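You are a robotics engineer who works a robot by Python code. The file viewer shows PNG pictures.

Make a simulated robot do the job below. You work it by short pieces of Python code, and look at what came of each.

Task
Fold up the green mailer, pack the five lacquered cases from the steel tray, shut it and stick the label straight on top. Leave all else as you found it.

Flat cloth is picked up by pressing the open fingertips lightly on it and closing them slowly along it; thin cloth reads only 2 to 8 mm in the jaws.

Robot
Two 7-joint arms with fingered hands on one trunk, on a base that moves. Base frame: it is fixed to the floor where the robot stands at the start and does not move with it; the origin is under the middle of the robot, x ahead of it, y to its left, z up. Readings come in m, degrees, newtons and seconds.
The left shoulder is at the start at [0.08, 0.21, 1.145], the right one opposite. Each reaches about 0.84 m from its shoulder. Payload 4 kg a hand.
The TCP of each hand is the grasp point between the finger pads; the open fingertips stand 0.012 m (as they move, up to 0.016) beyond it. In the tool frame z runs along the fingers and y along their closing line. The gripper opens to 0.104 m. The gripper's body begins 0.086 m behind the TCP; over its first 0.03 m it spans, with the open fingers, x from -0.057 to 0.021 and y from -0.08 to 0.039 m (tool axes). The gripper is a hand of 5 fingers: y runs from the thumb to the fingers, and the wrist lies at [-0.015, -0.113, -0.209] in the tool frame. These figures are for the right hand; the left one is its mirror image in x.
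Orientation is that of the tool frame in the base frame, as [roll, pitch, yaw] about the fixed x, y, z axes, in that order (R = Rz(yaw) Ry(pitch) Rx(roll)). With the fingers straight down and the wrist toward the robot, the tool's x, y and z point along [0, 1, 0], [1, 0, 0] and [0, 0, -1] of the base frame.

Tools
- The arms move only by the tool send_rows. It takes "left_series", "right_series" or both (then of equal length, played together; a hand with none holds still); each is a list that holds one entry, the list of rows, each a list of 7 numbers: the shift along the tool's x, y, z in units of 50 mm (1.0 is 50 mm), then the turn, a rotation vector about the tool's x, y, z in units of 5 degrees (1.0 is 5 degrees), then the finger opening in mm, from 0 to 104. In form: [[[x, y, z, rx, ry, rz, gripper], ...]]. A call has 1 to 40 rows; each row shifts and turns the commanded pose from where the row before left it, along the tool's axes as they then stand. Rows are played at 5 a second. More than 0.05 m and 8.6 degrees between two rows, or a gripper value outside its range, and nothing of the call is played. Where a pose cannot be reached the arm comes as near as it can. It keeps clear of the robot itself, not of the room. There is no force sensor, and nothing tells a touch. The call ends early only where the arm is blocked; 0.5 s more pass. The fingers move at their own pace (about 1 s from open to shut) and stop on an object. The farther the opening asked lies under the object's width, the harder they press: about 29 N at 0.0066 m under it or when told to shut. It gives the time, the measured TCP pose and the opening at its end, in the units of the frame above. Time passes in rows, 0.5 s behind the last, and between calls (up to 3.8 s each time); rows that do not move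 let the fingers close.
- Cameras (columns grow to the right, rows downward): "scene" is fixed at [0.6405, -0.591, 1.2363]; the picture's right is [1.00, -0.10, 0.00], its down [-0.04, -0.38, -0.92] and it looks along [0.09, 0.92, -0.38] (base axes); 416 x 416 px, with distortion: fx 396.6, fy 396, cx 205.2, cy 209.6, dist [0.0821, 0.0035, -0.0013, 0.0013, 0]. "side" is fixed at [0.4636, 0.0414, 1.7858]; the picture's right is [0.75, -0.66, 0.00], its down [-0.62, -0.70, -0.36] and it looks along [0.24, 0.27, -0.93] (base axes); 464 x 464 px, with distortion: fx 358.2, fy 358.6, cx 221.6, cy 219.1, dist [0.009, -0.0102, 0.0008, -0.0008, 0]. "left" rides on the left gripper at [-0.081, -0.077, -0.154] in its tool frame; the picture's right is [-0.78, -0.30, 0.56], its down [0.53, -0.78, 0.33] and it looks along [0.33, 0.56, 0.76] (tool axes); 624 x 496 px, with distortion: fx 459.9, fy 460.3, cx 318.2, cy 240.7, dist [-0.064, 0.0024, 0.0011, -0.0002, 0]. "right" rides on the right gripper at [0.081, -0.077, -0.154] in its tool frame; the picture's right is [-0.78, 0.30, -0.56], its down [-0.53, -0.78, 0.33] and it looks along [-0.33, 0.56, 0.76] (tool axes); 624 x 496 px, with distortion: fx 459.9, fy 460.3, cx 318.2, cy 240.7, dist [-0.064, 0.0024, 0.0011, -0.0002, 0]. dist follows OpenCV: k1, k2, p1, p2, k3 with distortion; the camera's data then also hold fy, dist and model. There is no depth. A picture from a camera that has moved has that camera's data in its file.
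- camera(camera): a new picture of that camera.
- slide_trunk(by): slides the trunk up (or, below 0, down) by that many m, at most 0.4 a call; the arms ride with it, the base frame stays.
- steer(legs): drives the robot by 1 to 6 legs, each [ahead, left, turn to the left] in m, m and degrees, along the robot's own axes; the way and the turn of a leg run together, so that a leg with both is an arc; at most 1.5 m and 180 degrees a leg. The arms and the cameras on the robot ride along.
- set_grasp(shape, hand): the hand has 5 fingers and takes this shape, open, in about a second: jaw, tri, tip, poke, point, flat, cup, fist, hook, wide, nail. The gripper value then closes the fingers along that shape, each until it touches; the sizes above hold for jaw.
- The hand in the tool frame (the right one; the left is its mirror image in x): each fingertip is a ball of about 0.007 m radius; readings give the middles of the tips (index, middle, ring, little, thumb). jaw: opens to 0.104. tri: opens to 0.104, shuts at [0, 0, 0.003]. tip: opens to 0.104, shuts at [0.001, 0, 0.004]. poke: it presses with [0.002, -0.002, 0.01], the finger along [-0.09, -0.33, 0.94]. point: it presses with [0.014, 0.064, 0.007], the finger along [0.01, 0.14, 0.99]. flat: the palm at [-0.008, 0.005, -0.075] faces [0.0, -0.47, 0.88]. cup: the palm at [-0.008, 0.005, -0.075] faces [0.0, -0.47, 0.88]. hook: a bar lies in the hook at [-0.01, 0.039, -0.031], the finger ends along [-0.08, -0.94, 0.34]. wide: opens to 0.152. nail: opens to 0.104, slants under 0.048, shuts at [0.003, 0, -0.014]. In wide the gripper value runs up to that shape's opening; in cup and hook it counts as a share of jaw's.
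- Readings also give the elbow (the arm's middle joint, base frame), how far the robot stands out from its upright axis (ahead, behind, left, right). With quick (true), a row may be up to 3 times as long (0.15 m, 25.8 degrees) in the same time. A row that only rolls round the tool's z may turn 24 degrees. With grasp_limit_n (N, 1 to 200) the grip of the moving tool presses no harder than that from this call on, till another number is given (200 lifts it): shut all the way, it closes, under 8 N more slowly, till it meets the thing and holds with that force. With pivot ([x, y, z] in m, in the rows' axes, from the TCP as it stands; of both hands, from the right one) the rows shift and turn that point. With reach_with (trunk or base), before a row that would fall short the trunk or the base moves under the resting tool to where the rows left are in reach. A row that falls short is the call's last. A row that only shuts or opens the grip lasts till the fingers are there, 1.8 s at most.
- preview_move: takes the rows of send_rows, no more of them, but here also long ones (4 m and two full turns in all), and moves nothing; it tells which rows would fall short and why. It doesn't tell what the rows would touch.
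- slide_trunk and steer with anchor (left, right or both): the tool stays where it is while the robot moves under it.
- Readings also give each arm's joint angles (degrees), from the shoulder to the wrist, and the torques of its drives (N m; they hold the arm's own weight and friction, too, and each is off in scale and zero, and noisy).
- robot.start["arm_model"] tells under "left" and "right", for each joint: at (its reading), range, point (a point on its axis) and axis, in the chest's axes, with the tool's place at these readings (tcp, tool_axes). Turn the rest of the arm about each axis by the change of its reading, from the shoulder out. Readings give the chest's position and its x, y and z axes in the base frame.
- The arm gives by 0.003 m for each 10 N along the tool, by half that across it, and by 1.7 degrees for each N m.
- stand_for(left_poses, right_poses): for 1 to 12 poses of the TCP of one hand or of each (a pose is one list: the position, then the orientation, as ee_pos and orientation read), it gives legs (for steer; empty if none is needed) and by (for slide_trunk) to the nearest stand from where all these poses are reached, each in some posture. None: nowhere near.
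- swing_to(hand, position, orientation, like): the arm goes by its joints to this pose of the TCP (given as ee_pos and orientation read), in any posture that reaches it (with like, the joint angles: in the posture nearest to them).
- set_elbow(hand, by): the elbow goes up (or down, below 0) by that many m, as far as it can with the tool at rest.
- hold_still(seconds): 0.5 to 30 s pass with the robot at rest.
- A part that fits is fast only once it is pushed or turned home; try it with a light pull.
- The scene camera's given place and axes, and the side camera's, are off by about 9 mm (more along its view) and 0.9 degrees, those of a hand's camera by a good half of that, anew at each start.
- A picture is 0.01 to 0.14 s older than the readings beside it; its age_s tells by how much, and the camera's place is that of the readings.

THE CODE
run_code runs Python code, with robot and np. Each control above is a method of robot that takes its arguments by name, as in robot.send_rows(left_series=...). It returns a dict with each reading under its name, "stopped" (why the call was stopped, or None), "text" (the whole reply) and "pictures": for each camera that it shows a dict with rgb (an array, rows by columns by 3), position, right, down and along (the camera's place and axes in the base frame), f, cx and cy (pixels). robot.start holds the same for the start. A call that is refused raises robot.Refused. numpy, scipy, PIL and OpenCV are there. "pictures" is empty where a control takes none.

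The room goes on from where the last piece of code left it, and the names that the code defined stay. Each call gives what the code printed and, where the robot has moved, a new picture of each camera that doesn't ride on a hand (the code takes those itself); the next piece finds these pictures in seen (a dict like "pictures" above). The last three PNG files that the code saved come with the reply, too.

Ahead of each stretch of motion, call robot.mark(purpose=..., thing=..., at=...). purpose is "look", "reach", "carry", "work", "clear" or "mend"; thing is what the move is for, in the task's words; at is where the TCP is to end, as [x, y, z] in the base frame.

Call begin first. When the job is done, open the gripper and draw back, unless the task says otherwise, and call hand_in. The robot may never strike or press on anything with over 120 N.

Request:
begin()

```text
The code runs in /workdir/runs/start0.
time: 0.0
left_ee_pos: [0.234, 0.3589, 1.0391]
left_orientation: [-180.0, 0.1, 90.0]
left_finger_gap: 0.1036
left_shape: jaw
left_fingertips: [[-0.0054, 0.0592, 0.0027], [0.0118, 0.059, 0.0042], [0.0279, 0.0599, -0.0011], [0.0429, 0.0564, -0.0188], [-0.0003, -0.0587, 0.0017]]
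left_joint angles: [-63.6, -66.5, 143.7, 134.3, 101.9, -107.8, 10.8]
left_joint torques: [0.02, -8.08, 2.48, -1.84, -0.14, 0.82, 0.03]
left_elbow: [-0.0495, 0.4455, 1.0137]
right_ee_pos: [0.4246, 0.055, 0.9435]
right_orientation: [-179.9, 0.1, 90.0]
right_finger_gap: 0.1036
right_shape: jaw
right_fingertips: [[0.0058, 0.0581, 0.0029], [-0.0102, 0.0584, 0.0038], [-0.0277, 0.0593, -0.0002], [-0.043, 0.0571, -0.0187], [0.0002, -0.059, 0.0022]]
right_joint angles: [-43.4, 39.5, -4.8, 104.0, -25.9, -114.5, 30.8]
right_joint torques: [0.64, 12.32, -0.5, 4.01, -0.46, 0.85, -0.17]
right_elbow: [0.2078, -0.0899, 0.9014]
trunk travel left (down, up): [-0.52, 0.32]
robot x, y, heading: [-0.0027, 0.0033, -0.1]
stands out: [0.501, 0.27, 0.513, 0.299]
chest position: [0.0011, 0.0021, 1.145]
chest axes: [[1.0, 0.0, -0.0012], [0.0, 1.0, -0.0016], [0.0012, 0.0016, 1.0]]
at 0 s; pictures: scene, side
```

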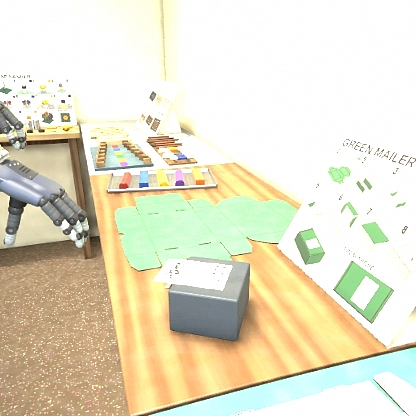

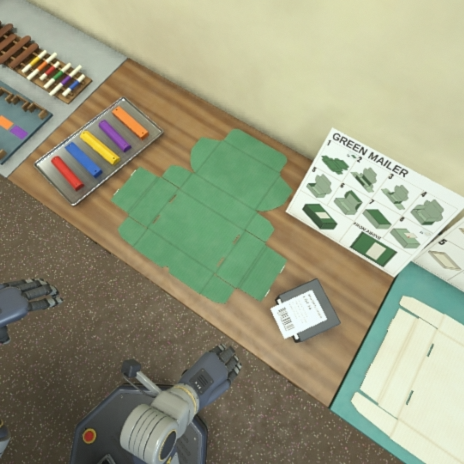

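```python
import cv2, json
from PIL import Image
print(robot.start.keys())
for k,v in robot.start.items():
    if k not in ('pictures',): print(k, v)
P=robot.start['pictures']
for k,v in P.items():
    print(k,{a:b for a,b in v.items() if a!='rgb'})
def sv(img,name,scale=1,crop=None):
    if crop: img=img[crop[1]:crop[3],crop[0]:crop[2]]
    im=cv2.resize(img,None,fx=scale,fy=scale,interpolation=cv2.INTER_CUBIC)
    Image.fromarray(im).save(name)
sv(P['side']['rgb'],'a.png',3)
sv(P['side']['rgb'],'b.png',7,(280,120,464,290))
sv(P['scene']['rgb'],'c.png',3)
```

```text
dict_keys(['stopped', 'text', 'time', 'left_ee_pos', 'left_orientation', 'left_finger_gap', 'left_shape', 'left_fingertips', 'left_joint angles', 'left_joint torques', 'left_elbow', 'right_ee_pos', 'right_orientation', 'right_finger_gap', 'right_shape', 'right_fingertips', 'right_joint angles', 'right_joint torques', 'right_elbow', 'trunk travel left (down, up)', 'robot x, y, heading', 'stands out', 'chest position', 'chest axes', 'pictures', 'arm_model'])
stopped None
text time: 0.0
left_ee_pos: [0.234, 0.3589, 1.0391]
left_orientation: [-180.0, 0.1, 90.0]
left_finger_gap: 0.1036
left_shape: jaw
left_fingertips: [[-0.0054, 0.0592, 0.0027], [0.0118, 0.059, 0.0042], [0.0279, 0.0599, -0.0011], [0.0429, 0.0564, -0.0188], [-0.0003, -0.0587, 0.0017]]
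left_joint angles: [-63.6, -66.5, 143.7, 134.3, 101.9, -107.8, 10.8]
left_joint torques: [0.02, -8.08, 2.48, -1.84, -0.14, 0.82, 0.03]
left_elbow: [-0.0495, 0.4455, 1.0137]
right_ee_pos: [0.4246, 0.055, 0.9435]
right_orientation: [-179.9, 0.1, 90.0]
right_finger_gap: 0.1036
right_shape: jaw
right_fingertips: [[0.0058, 0.0581, 0.0029], [-0.0102, 0.0584, 0.0038], [-0.0277, 0.0593, -0.0002], [-0.043, 0.0571, -0.0187], [0.0002, -0.059, 0.0022]]
right_joint angles: [-43.4, 39.5, -4.8, 104.0, -25.9, -114.5, 30.8]
right_joint torques: [0.64, 12.32, -0.5, 4.01, -0.46, 0.85, -0.17]
right_elbow: [0.2078, -0.0899, 0.9014]
trunk travel left (down, up): [-0.52, 0.32]
robot x, y, heading: [-0.0027, 0.0033, -0.1]
stands out: [0.501, 0.27, 0.513, 0.299]
chest position: [0.0011, 0.0021, 1.145]
chest axes: [[1.0, 0.0, -0.0012], [0.0, 1.0, -0.0016], [0.0012, 0.0016, 1.0]]
time 0.0
left_ee_pos [0.234, 0.3589, 1.0391]
left_orientation [-180.0, 0.1, 90.0]
left_finger_gap 0.1036
left_shape jaw
left_fingertips [[-0.0054, 0.0592, 0.0027], [0.0118, 0.059, 0.0042], [0.0279, 0.0599, -0.0011], [0.0429, 0.0564, -0.0188], [-0.0003, -0.0587, 0.0017]]
left_joint angles [-63.6, -66.5, 143.7, 134.3, 101.9, -107.8, 10.8]
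left_joint torques [0.02, -8.08, 2.48, -1.84, -0.14, 0.82, 0.03]
left_elbow [-0.0495, 0.4455, 1.0137]
right_ee_pos [0.4246, 0.055, 0.9435]
right_orientation [-179.9, 0.1, 90.0]
right_finger_gap 0.1036
right_shape jaw
right_fingertips [[0.0058, 0.0581, 0.0029], [-0.0102, 0.0584, 0.0038], [-0.0277, 0.0593, -0.0002], [-0.043, 0.0571, -0.0187], [0.0002, -0.059, 0.0022]]
right_joint angles [-43.4, 39.5, -4.8, 104.0, -25.9, -114.5, 30.8]
right_joint torques [0.64, 12.32, -0.5, 4.01, -0.46, 0.85, -0.17]
right_elbow [0.2078, -0.0899, 0.9014]
trunk travel left (down, up) [-0.52, 0.32]
robot x, y, heading [-0.0027, 0.0033, -0.1]
stands out [0.501, 0.27, 0.513, 0.299]
chest position [0.0011, 0.0021, 1.145]
chest axes [[1.0, 0.0, -0.0012], [0.0, 1.0, -0.0016], [0.0012, 0.0016, 1.0]]
arm_model {'left': {'at': [-63.57, -66.53, 143.68, 134.27, 101.95, -107.81, 10.83], 'range': [[-107.0, 107.0], [-66.0, 124.0], [-147.0, 147.0], [2.0, 147.0], [-164.0, 164.0], [-115.0, 115.0], [-172.0, 172.0]], 'point': [[0.0785, 0.2081, 0.0705], [0.0786, 0.2082, 0.0005], [0.0419, 0.2822, -0.0353], [-0.0515, 0.4438, -0.1335], [0.0029, 0.4071, -0.0606], [0.1174, 0.3703, 0.1041], [0.1596, 0.3704, 0.0483]], 'axis': [[-0.0012, -0.0016, 1.0], [-0.8955, -0.445, -0.0018], [0.4077, -0.8221, 0.3975], [0.8272, 0.1482, -0.5421], [-0.5615, 0.1802, -0.8076], [-0.1498, -0.982, -0.115], [-0.603, -0.0014, 0.7977]], 'slides': [False, False, False, False, False, False, False], 'tcp': [0.2312, 0.3557, -0.105], 'tool_axes': [[-0.0001, 1.0, 0.0017], [1.0, 0.0001, 0.0015], [0.0015, 0.0017, -1.0]]}, 'right': {'at': [-43.37, 39.5, -4.82, 103.97, -25.88, -114.46, 30.83], 'range': [[-107.0, 107.0], [-66.0, 124.0], [-147.0, 147.0], [2.0, 147.0], [-164.0, 164.0], [-115.0, 115.0], [-172.0, 172.0]], 'point': [[0.0785, -0.2119, 0.0699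], [0.0786, -0.2118, -0.0001], [0.1203, -0.1724, -0.0695], [0.2076, -0.0921, -0.2439], [0.2321, -0.0588, -0.155], [0.3083, 0.036, 0.0087], [0.3505, 0.0361, -0.0471]], 'axis': [[0.0012, 0.0016, -1.0], [0.6867, -0.727, -0.0003], [0.4634, 0.438, -0.7703], [0.7313, -0.68, 0.0533], [0.3738, 0.4649, 0.8026], [0.409, -0.8593, 0.3072], [0.603, 0.0018, -0.7977]], 'slides': [False, False, False, False, False, False, False], 'tcp': [0.4221, 0.0514, -0.2003], 'tool_axes': [[-0.0001, 1.0, 0.0022], [1.0, 0.0001, 0.0015], [0.0015, 0.0022, -1.0]]}}
scene {'position': array([ 0.6405, -0.591 ,  1.2363]), 'right': array([ 0.9954, -0.0957,  0.    ]), 'down': array([-0.0364, -0.3786, -0.9248]), 'along': array([ 0.0885,  0.9206, -0.3803]), 'f': 396.6, 'cx': 205.2, 'cy': 209.6, 'fy': 396.0, 'dist': array([ 0.0821,  0.0035, -0.0013,  0.0013,  0.    ]), 'model': 'radial', 'age_s': 0.032}
right {'position': array([0.3478, 0.1358, 1.0977]), 'right': array([ 0.2951, -0.776 ,  0.5575]), 'down': array([-0.7774, -0.5342, -0.332 ]), 'along': array([ 0.5554, -0.3354, -0.7609]), 'f': 459.9, 'cx': 318.2, 'cy': 240.7, 'fy': 460.3, 'dist': array([-0.064 ,  0.0024,  0.0011, -0.0002,  0.    ]), 'model': 'radial', 'age_s': 0.027}
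left {'position': array([0.1571, 0.2781, 1.1916]), 'right': array([-0.2963, -0.7763, -0.5564]), 'down': array([-0.7777,  0.5343, -0.3312]), 'along': array([ 0.5544,  0.3345, -0.762 ]), 'f': 459.9, 'cx': 318.2, 'cy': 240.7, 'fy': 460.3, 'dist': array([-0.064 ,  0.0024,  0.0011, -0.0002,  0.    ]), 'model': 'radial', 'age_s': 0.021}
side {'position': array([0.4636, 0.0414, 1.7858]), 'right': array([ 0.7482, -0.6635,  0.    ]), 'down': array([-0.6183, -0.6971, -0.363 ]), 'along': array([ 0.2408,  0.2716, -0.9318]), 'f': 358.2, 'cx': 221.6, 'cy': 219.1, 'fy': 358.6, 'dist': array([ 0.009 , -0.0102,  0.0008, -0.0008,  0.    ]), 'model': 'radial', 'age_s': 0.03}
at 0 s; pictures: a.png, b.png, c.png
```

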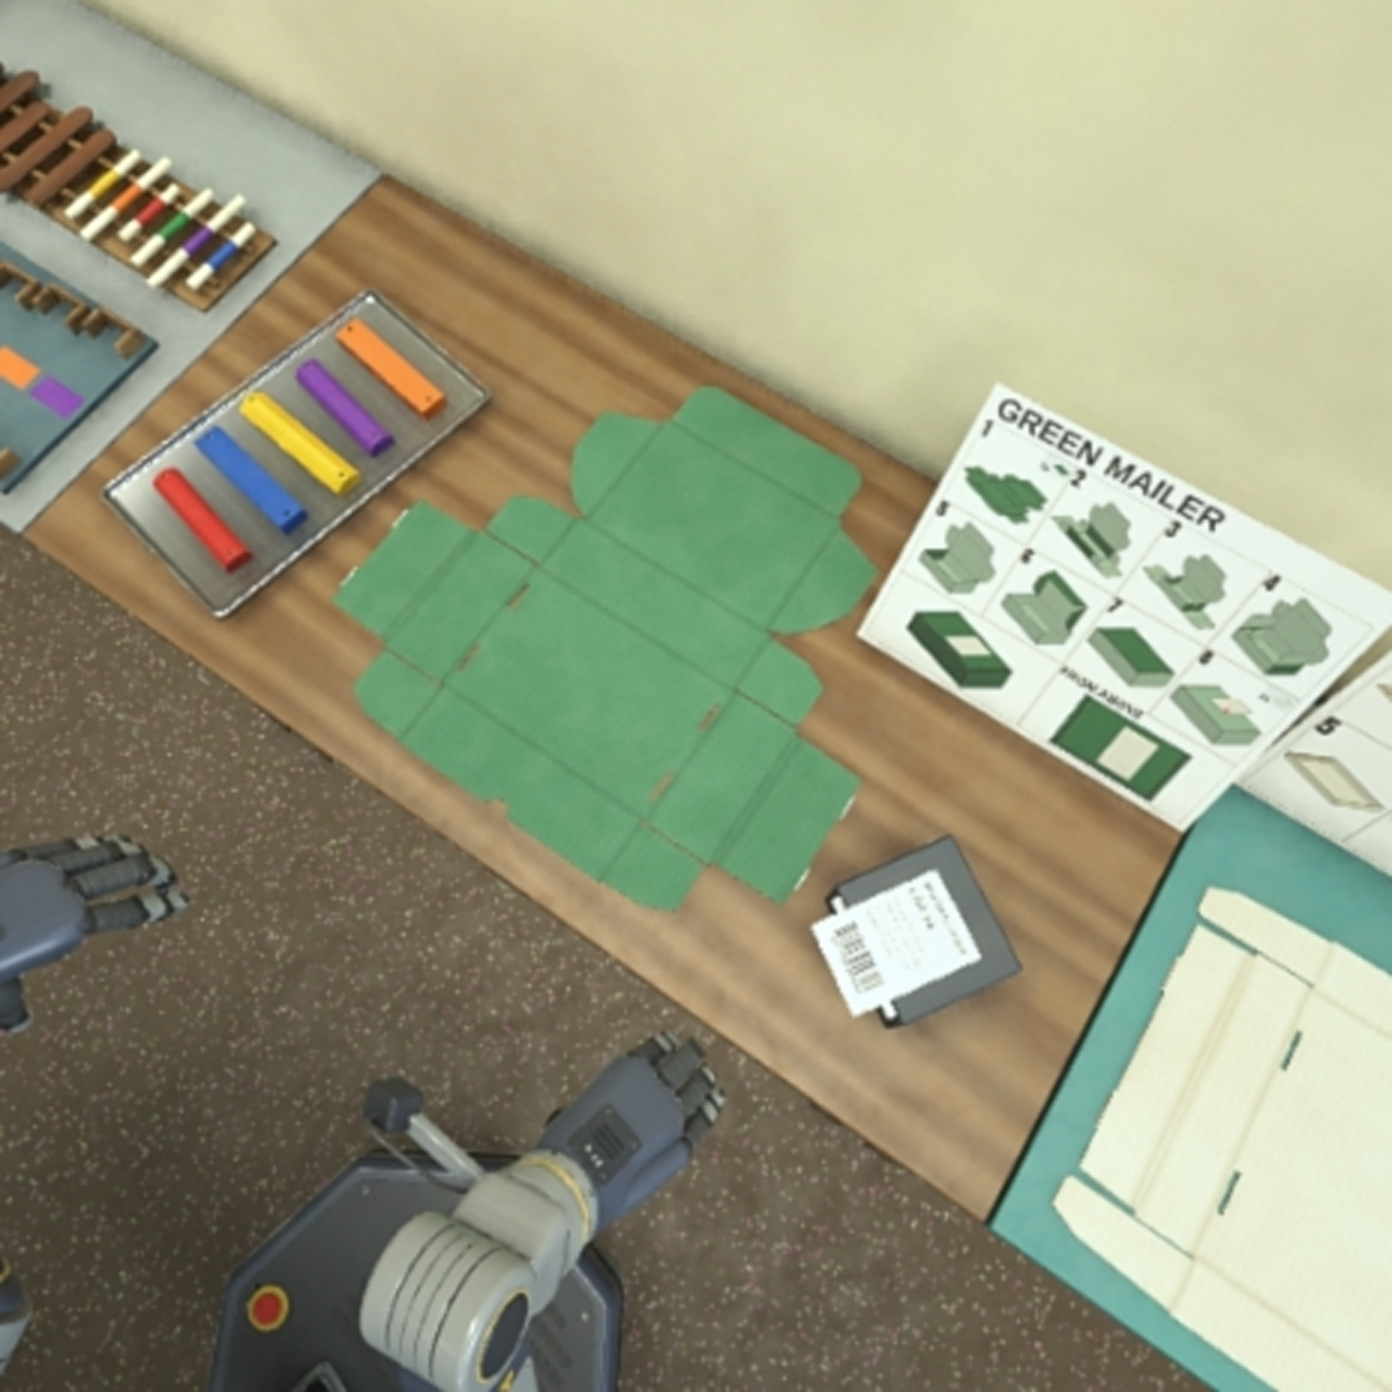

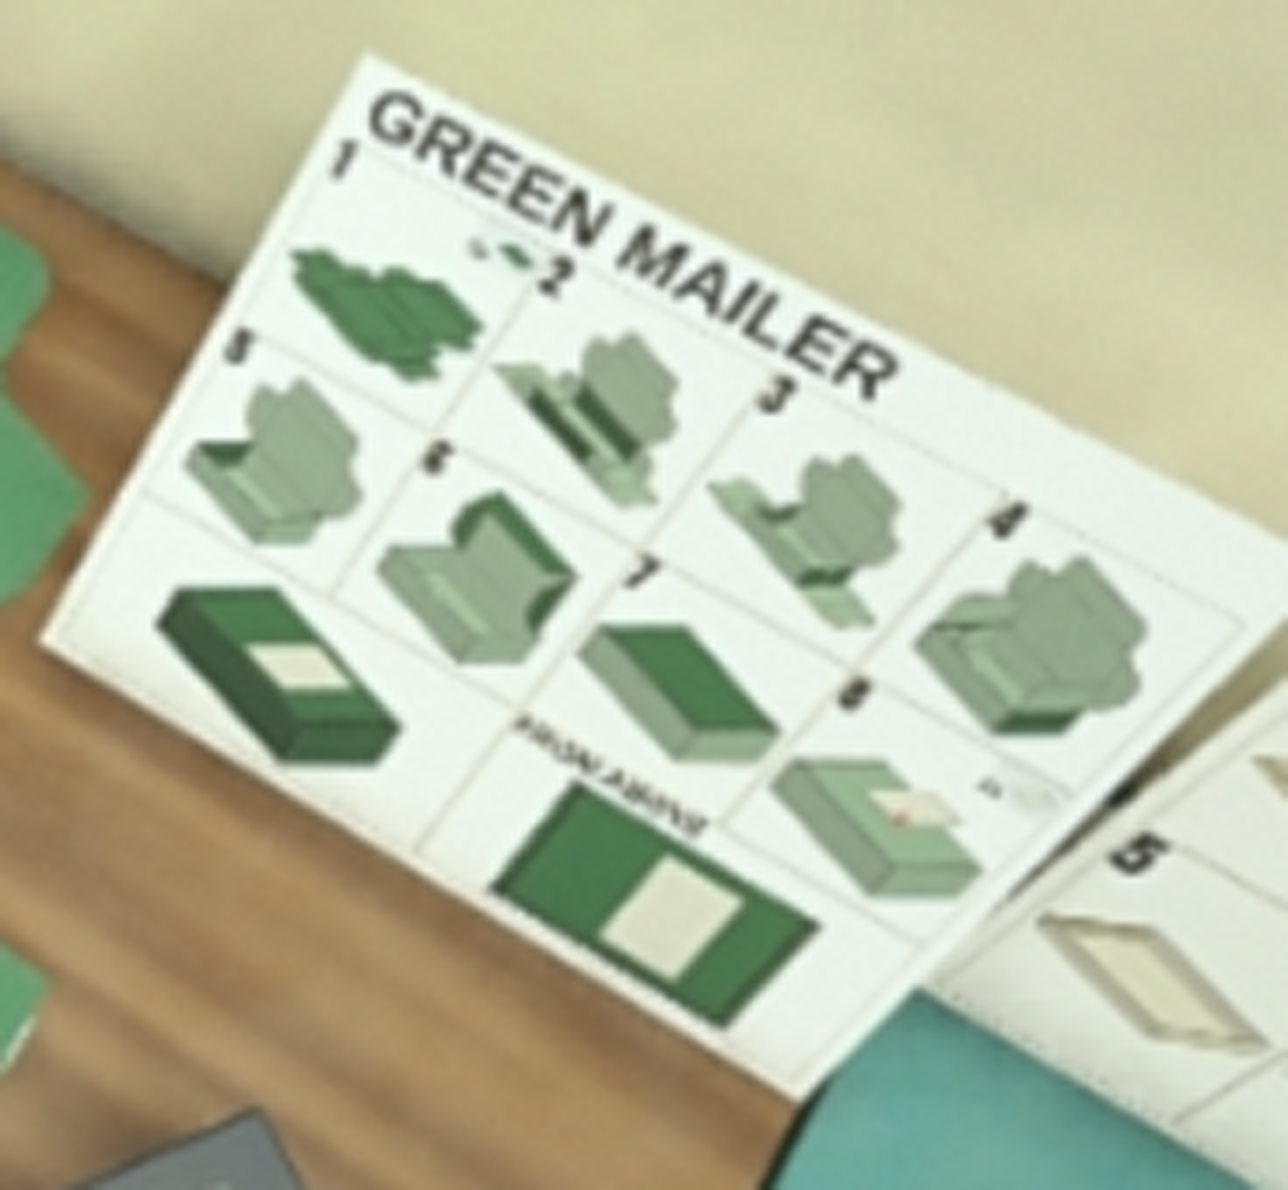

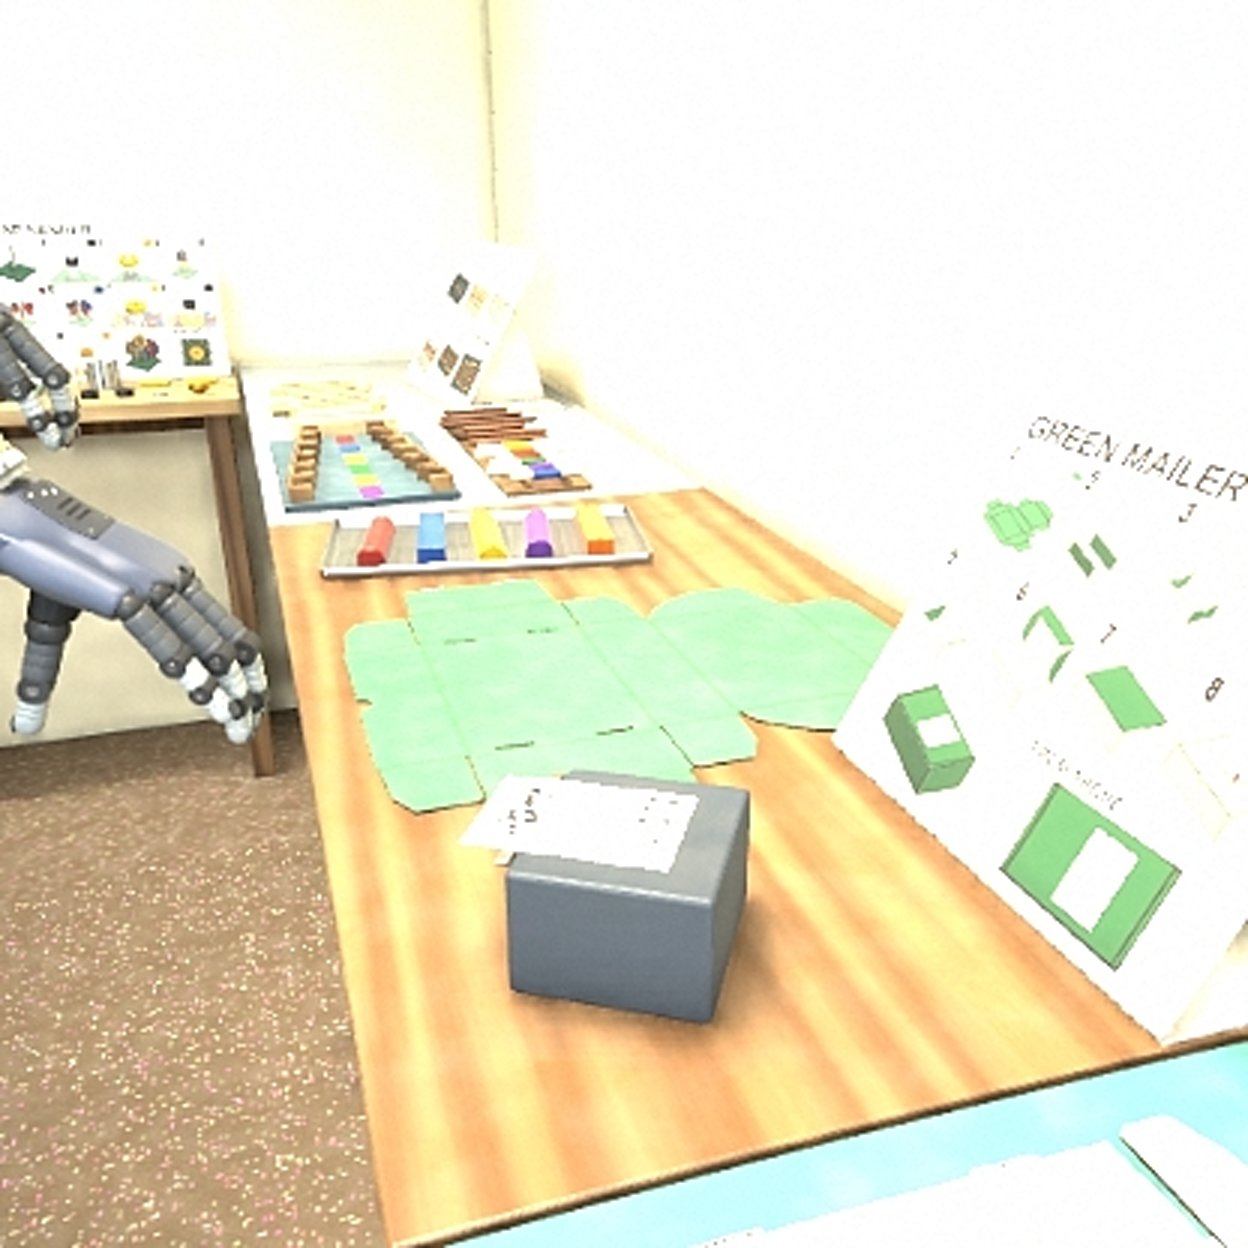

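```python
sv(P['right']['rgb'],'a.png',2)
sv(P['left']['rgb'],'b.png',2)
import time
print([m for m in dir(robot) if not m.startswith('_')])
```

```text
['Refused', 'start']
at 0 s; pictures: a.png, b.png
```

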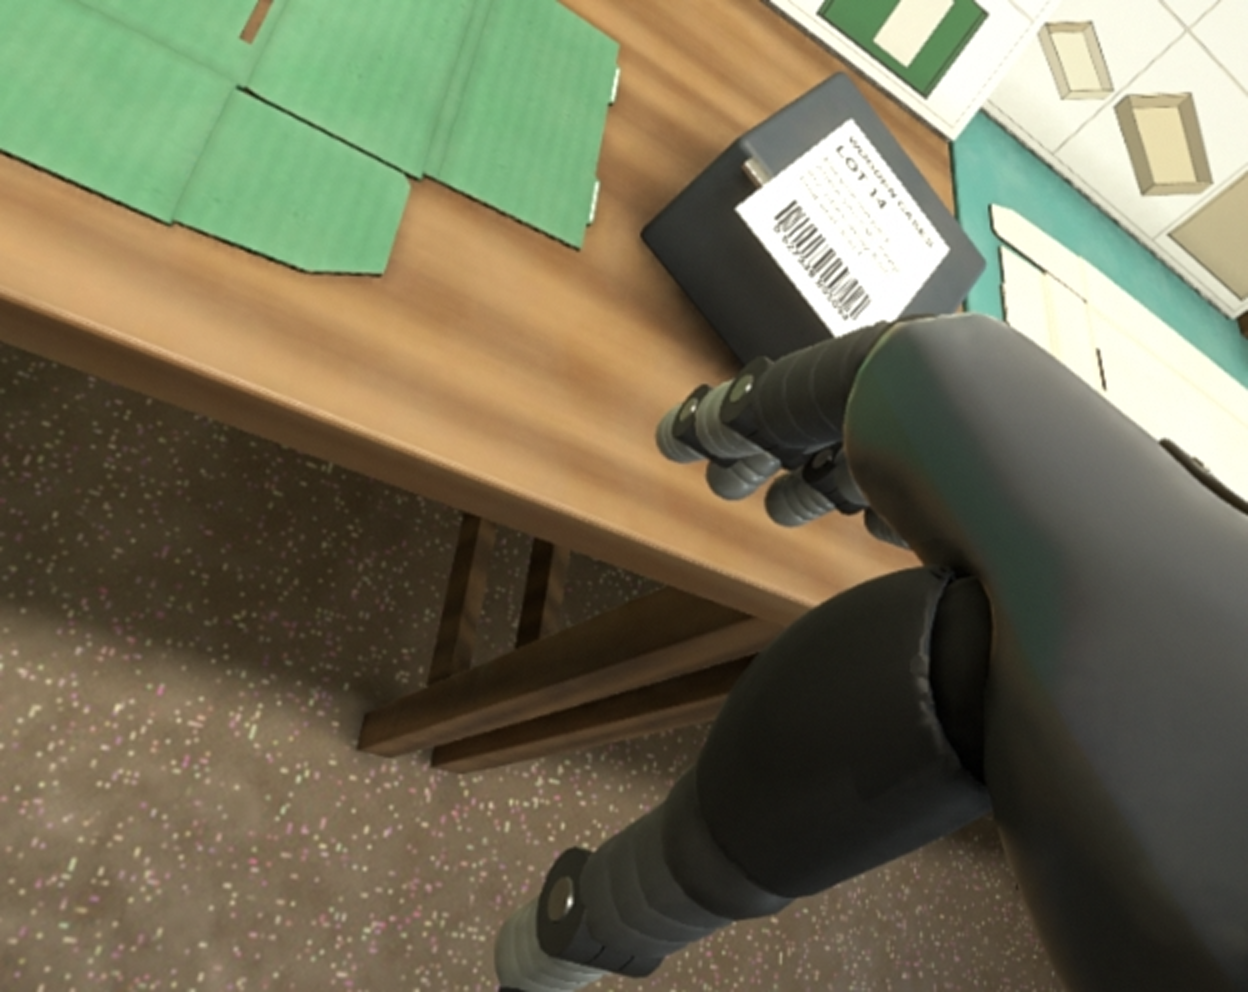

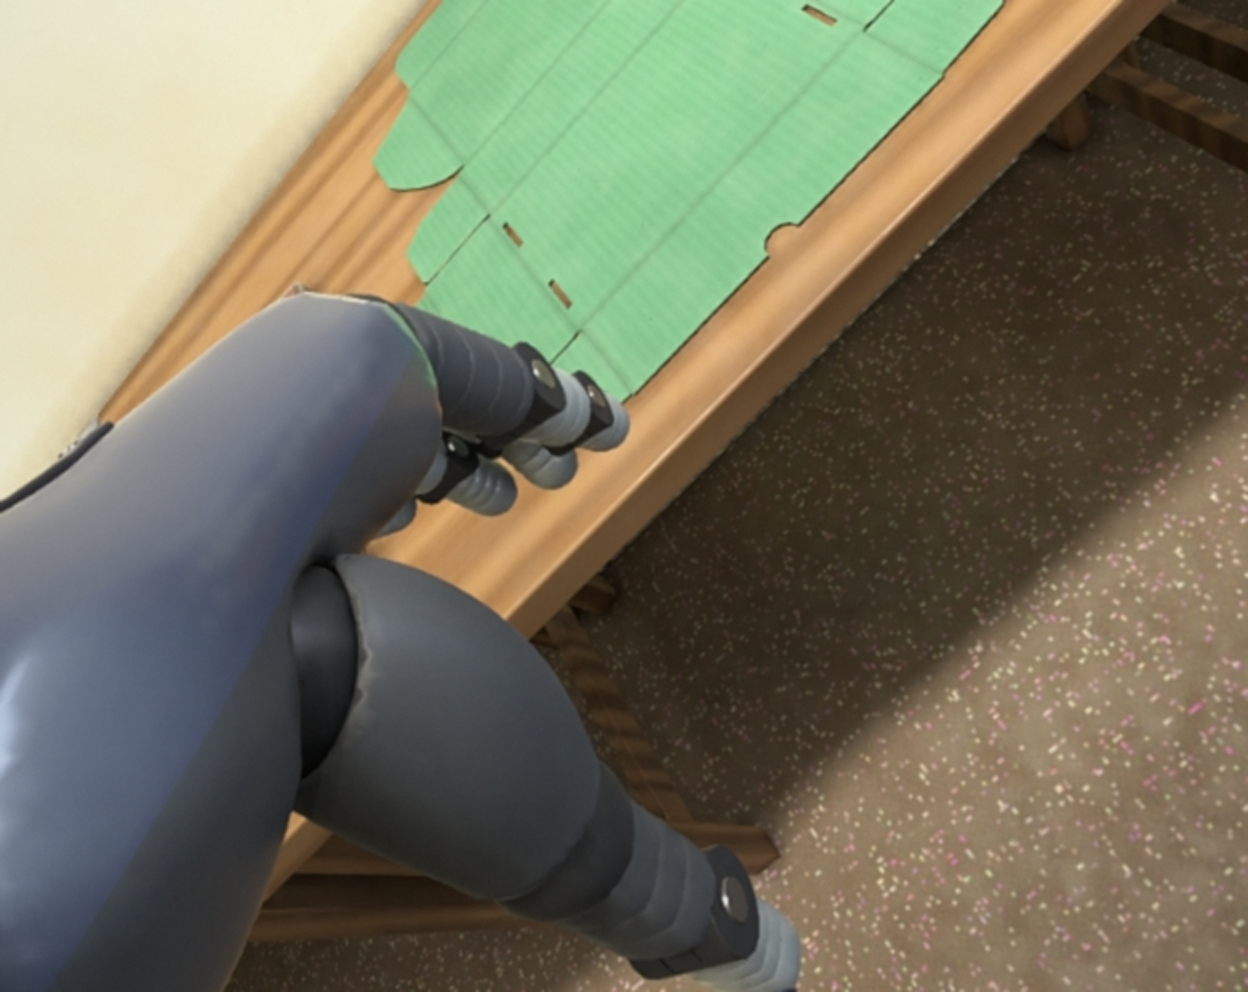

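```python
open('lib.py','w').write('''
import numpy as np, cv2
from PIL import Image, ImageDraw
from scipy.spatial.transform import Rotation as Rot
def Kd(p):
    K=np.array([[p['f'],0,p['cx']],[0,p.get('fy',p['f']),p['cy']],[0,0,1.]])
    return K,np.array(p['dist'],float)
def Rc(p):
    R=np.stack([p['right'],p['down'],p['along']],1).astype(float)
    u,s,vt=np.linalg.svd(R); return u@vt
def ray(p,u,v):
    K,d=Kd(p)
    x=cv2.undistortPoints(np.array([[[u,v]]],float),K,d)[0,0]
    r=Rc(p)@np.array([x[0],x[1],1.]); return np.array(p['position'],float), r/np.linalg.norm(r)
def proj(p,X):
    X=np.asarray(X,float); sh=X.shape; X=X.reshape(-1,3)
    Y=(X-p['position'])@Rc(p)
    x=Y[:,0]/Y[:,2]; y=Y[:,1]/Y[:,2]; r2=x*x+y*y
    k1,k2,p1,p2,k3=p['dist']
    f=1+k1*r2+k2*r2*r2+k3*r2**3
    xd=x*f+2*p1*x*y+p2*(r2+2*x*x); yd=y*f+p1*(r2+2*y*y)+2*p2*x*y
    o=np.stack([p['f']*xd+p['cx'],p.get('fy',p['f'])*yd+p['cy']],1)
    o[(Y[:,2]<0.005)|(r2>2.5)]=-1e4
    return o.reshape(sh[:-1]+(2,))
def onz(p,u,v,z):
    o,d=ray(p,u,v); return o+d*(z-o[2])/d[2]
def tri(obs):
    A=np.zeros((3,3)); b=np.zeros(3); rs=[]
    for p,u,v in obs:
        o,d=ray(p,u,v); M=np.eye(3)-np.outer(d,d); A+=M; b+=M@o; rs.append((o,M))
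    X=np.linalg.solve(A,b); return X,[round(float(np.linalg.norm(M@(X-o))),4) for o,M in rs]
def sv(img,name,scale=1,crop=None,grid=0,gamma=1):
    x0=y0=0
    if crop: img=img[crop[1]:crop[3],crop[0]:crop[2]]; x0,y0=crop[:2]
    if gamma!=1: img=(255*(img/255.)**gamma).astype(np.uint8)
    im=Image.fromarray(cv2.resize(img,None,fx=scale,fy=scale,interpolation=cv2.INTER_CUBIC))
    if grid:
        d=ImageDraw.Draw(im)
        for u in range((x0+grid-1)//grid*grid,x0+img.shape[1],grid):
            X=(u-x0+.5)*scale-.5; d.line([(X,0),(X,8)],fill=(255,0,0)); d.text((X+2,8),str(u),fill=(255,0,0))
            for v in range((y0+grid-1)//grid*grid,y0+img.shape[0],grid):
                Y=(v-y0+.5)*scale-.5; d.line([(X-2,Y),(X+2,Y)],fill=(255,0,0)); d.line([(X,Y-2),(X,Y+2)],fill=(255,0,0))
        for v in range((y0+grid-1)//grid*grid,y0+img.shape[0],grid):
            Y=(v-y0+.5)*scale-.5; d.text((2,Y),str(v),fill=(255,0,0))
    if name: im.save(name)
    return im
def rect(p,z,xr,yr,res=0.0005,name=None,grid=0.02,gamma=1):
    # top view: up = +x, left = +y
    xs=np.arange(xr[1],xr[0],-res); ys=np.arange(yr[1],yr[0],-res)
    Y,X=np.meshgrid(ys,xs); uv=proj(p,np.stack([X,Y,np.full_like(X,z)],-1)).astype(np.float32)
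    img=p['rgb']
    if gamma!=1: img=(255*(img/255.)**gamma).astype(np.uint8)
    im=Image.fromarray(cv2.remap(img,uv[...,0],uv[...,1],cv2.INTER_CUBIC))
    if grid:
        d=ImageDraw.Draw(im)
        for x in np.arange(np.ceil(xr[0]/grid)*grid,xr[1],grid):
            r=(xr[1]-x)/res; d.text((2,r-5),'%.2f'%x,fill=(255,0,0))
            for y in np.arange(np.ceil(yr[0]/grid)*grid,yr[1],grid):
                c=(yr[1]-y)/res; d.line([(c-2,r),(c+2,r)],fill=(255,0,0)); d.line([(c,r-2),(c,r+2)],fill=(255,0,0))
        for y in np.arange(np.ceil(yr[0]/grid)*grid,yr[1],grid):
            c=(yr[1]-y)/res; d.text((c-10,2),'%.2f'%y,fill=(255,0,0))
    if name: im.save(name)
    return im
''')
exec(open('lib.py').read())
def h(u,v,s): return ((u+.5)/s-.5,(v+.5)/s-.5)
S,Sc,L,Rr=P['side'],P['scene'],P['left'],P['right']
pts={
'FRcorner':[(S,*h(642,822,3)),(Rr,*h(240,88,2)),(L,*h(866,30,2)),(Sc,*h(470,757,3))],
'FRtop':[(S,*h(599,880,3)),(Rr,*h(174,222,2)),(L,*h(943,75,2))],
'FLcorner':[(S,*h(442,684,3)),(L,*h(578,332,2)),(Sc,*h(414,643,3))],
'BLcorner':[(S,*h(541,565,3)),(L,*h(488,216,2))],
'innerRF':[(S,*h(782,904,3)),(Rr,*h(581,247,2))],
'innerRB':[(S,*h(860,780,3)),(Rr,*h(619,44,2))],
'labelFL':[(S,*h(810,925,3)),(Rr,*h(736,209,2)),(Sc,*h(507,776,3))],
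'labelBL':[(S,*h(937,869,3)),(Rr,*h(852,120,2)),(Sc,*h(698,795,3))],
'labelBR':[(S,*h(982,958,3)),(Rr,*h(949,249,2)),(Sc,*h(668,870,3))],
'labelFR':[(S,*h(853,1016,3)),(Sc,*h(457,845,3))],
}
for k,o in pts.items():
    X,e=tri(o); print(k,X.round(4),e)
```

```text
FRcorner [0.6013 0.2149 0.8094] [0.0101, 0.0028, 0.0059, 0.0075]
FRtop [0.5277 0.2004 0.8239] [0.0027, 0.0019, 0.0013]
FLcorner [0.5462 0.4466 0.8081] [0.01, 0.0073, 0.0072]
BLcorner [0.6847 0.4747 0.8267] [0.0023, 0.0023]
innerRF [0.6347 0.0786 0.8219] [0.0016, 0.0016]
innerRB [0.7664 0.1107 0.8218] [0.0029, 0.0029]
labelFL [0.6334 0.0466 0.8833] [0.0051, 0.0045, 0.0037]
labelBL [0.7437 0.0085 0.8849] [0.0048, 0.0037, 0.003]
labelBR [ 0.7175 -0.0643  0.8846] [0.0036, 0.0038, 0.0031]
labelFR [ 0.6068 -0.0236  0.8773] [0.0001, 0.0001]
at 0 s; pictures: none, as the robot has not moved
```

```python
rect(S,0.822,(0.44,1.02),(-0.12,0.80),0.0006,'a.png')
rect(L,0.822,(0.44,1.02),(0.1,0.70),0.0005,'b.png')
rect(Rr,0.822,(0.44,0.85),(-0.12,0.35),0.0004,'c.png')
```

```text
at 0 s; pictures: a.png, b.png, c.png
```

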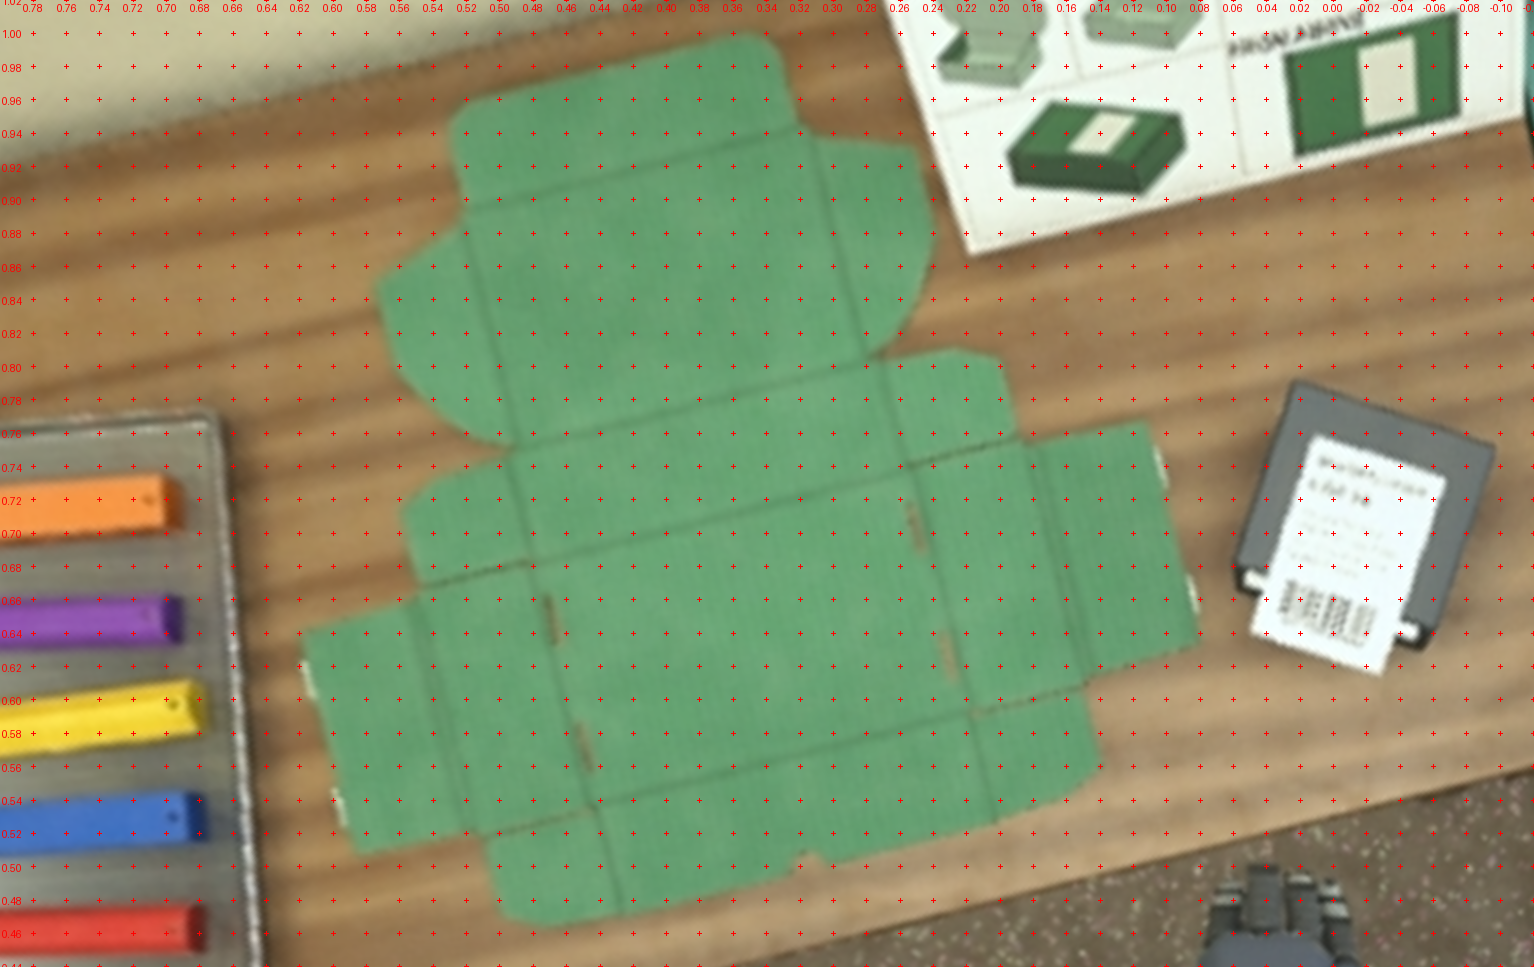

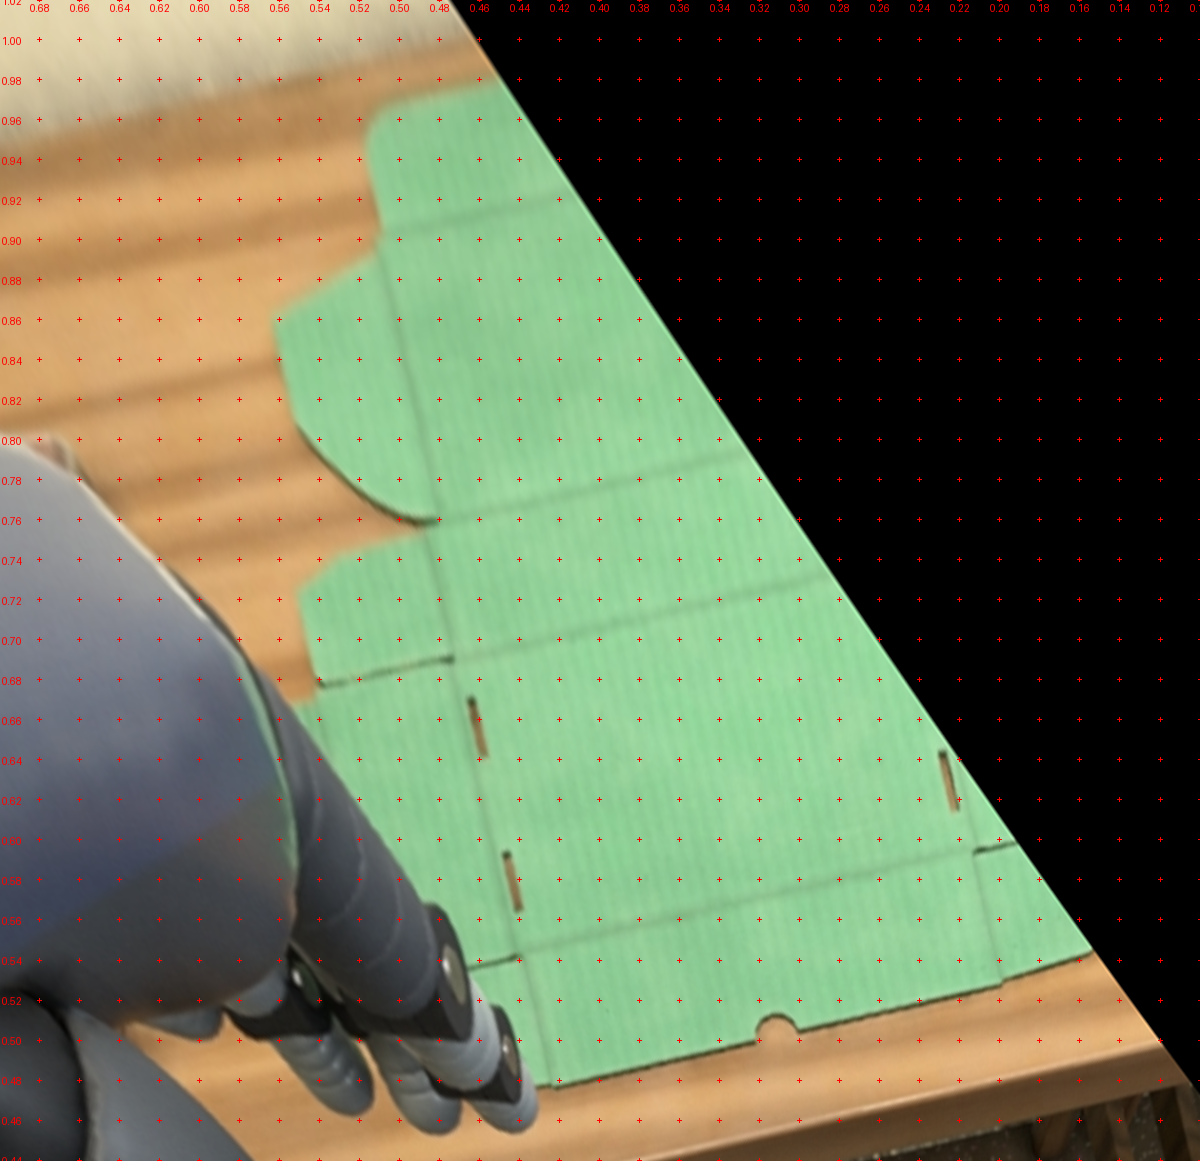

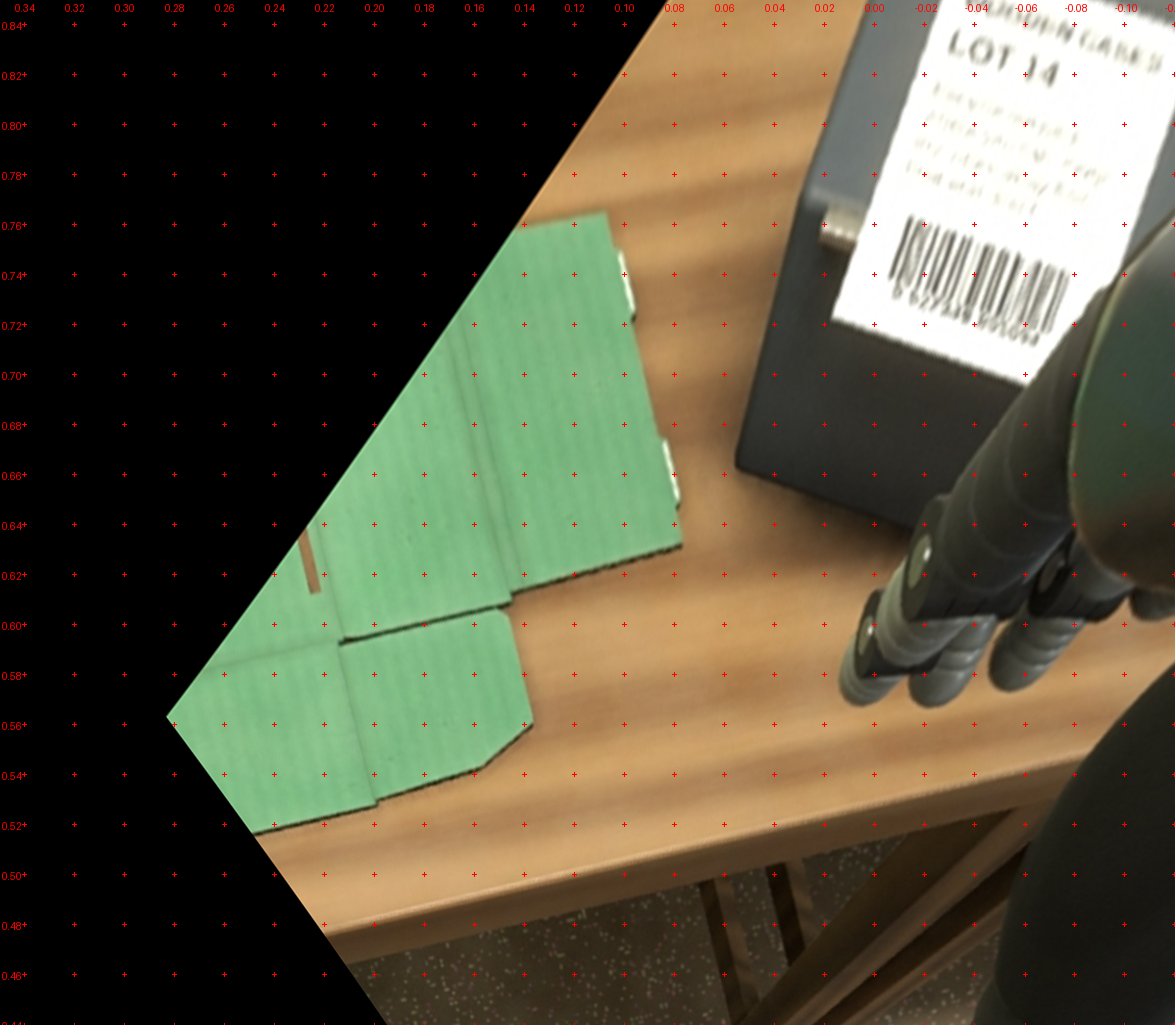

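```python
sv(Rr['rgb'],'a.png',7,(310,140,480,290),grid=20,gamma=0.7)
sv(Sc['rgb'],'b.png',9,(0,140,130,260),grid=20,gamma=1.2)
sv(Rr['rgb'],'c.png',5,(70,0,330,160),grid=20)
```

```text
at 0 s; pictures: a.png, b.png, c.png
```

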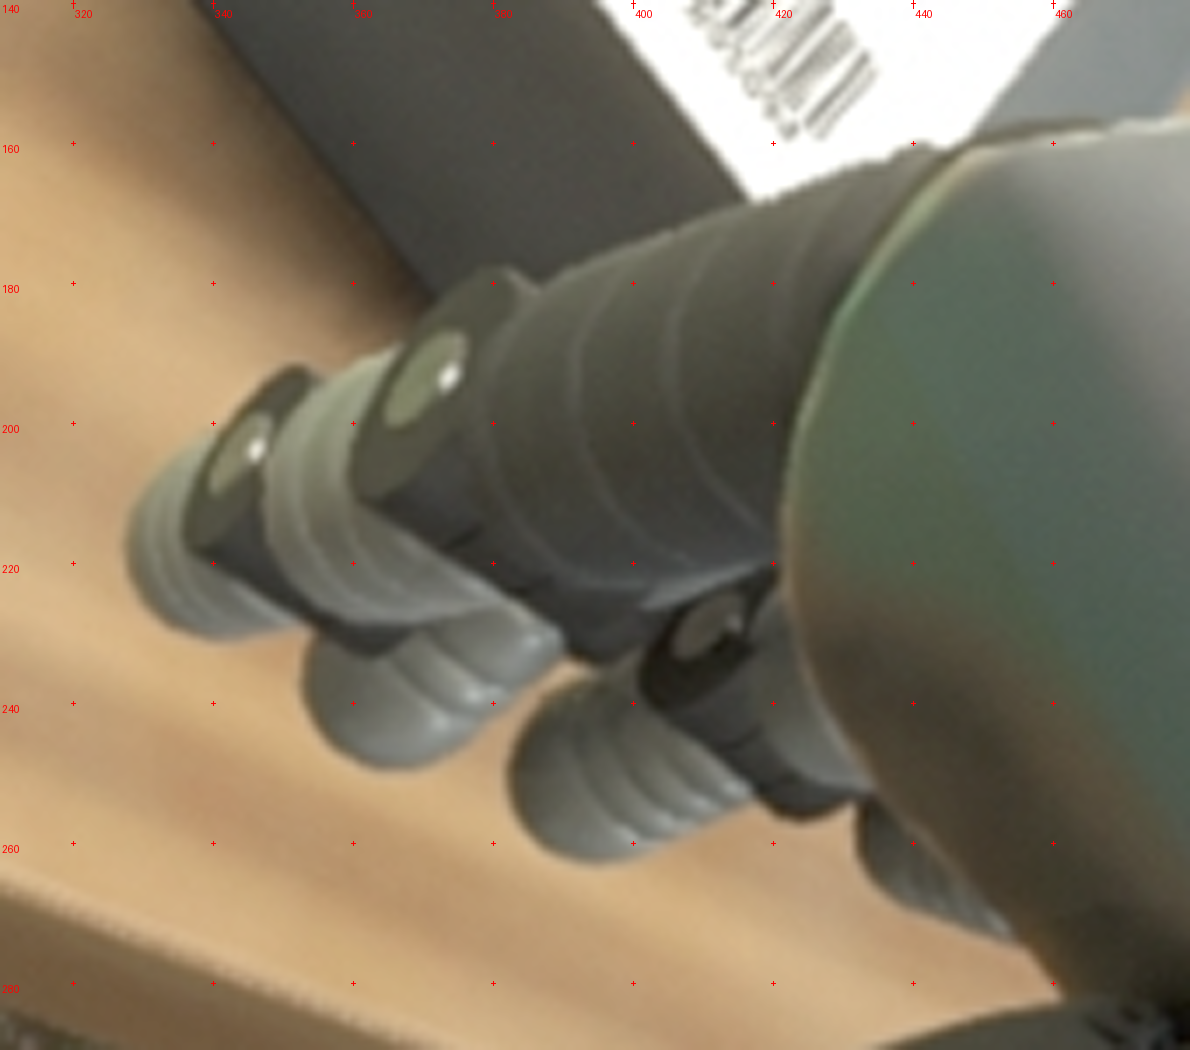

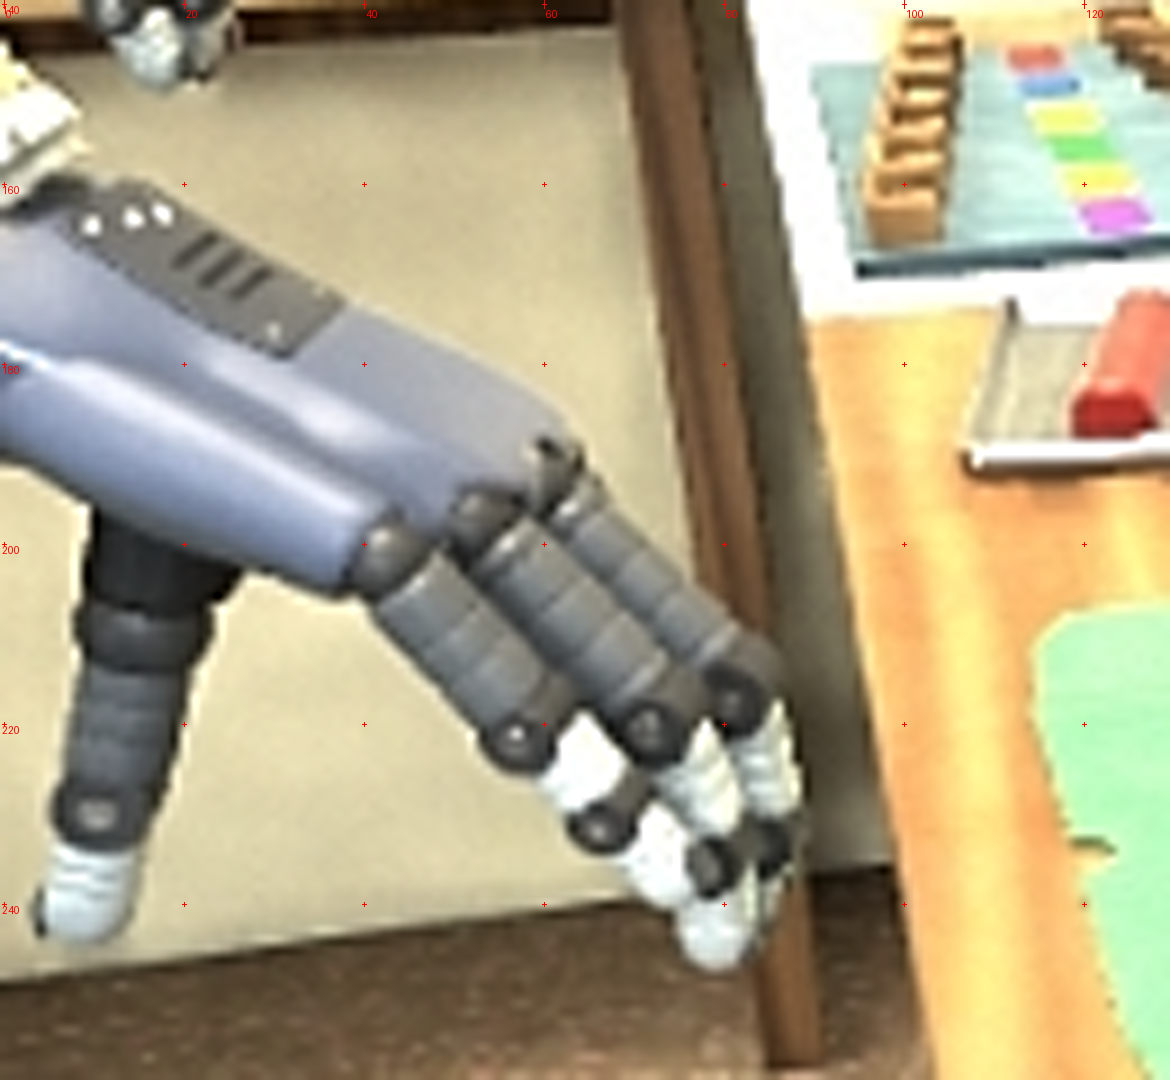

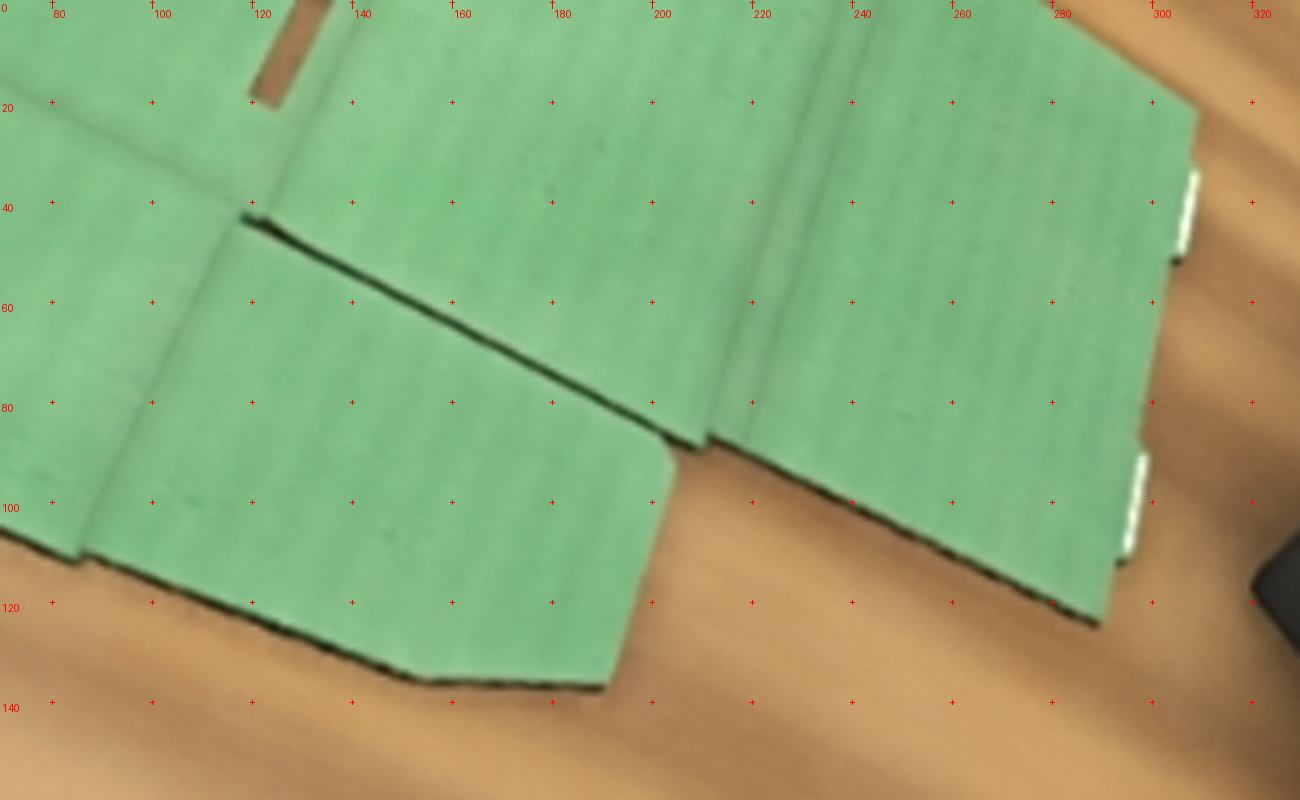

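```python
sv(S['rgb'],'a.png',7,(100,120,300,312),grid=10)
sv(Sc['rgb'],'b.png',7,(100,160,310,350),grid=10,gamma=1.6)
sv(L['rgb'],'c.png',4,(170,0,520,230),grid=20)
```

```text
at 0 s; pictures: a.png, b.png, c.png
```

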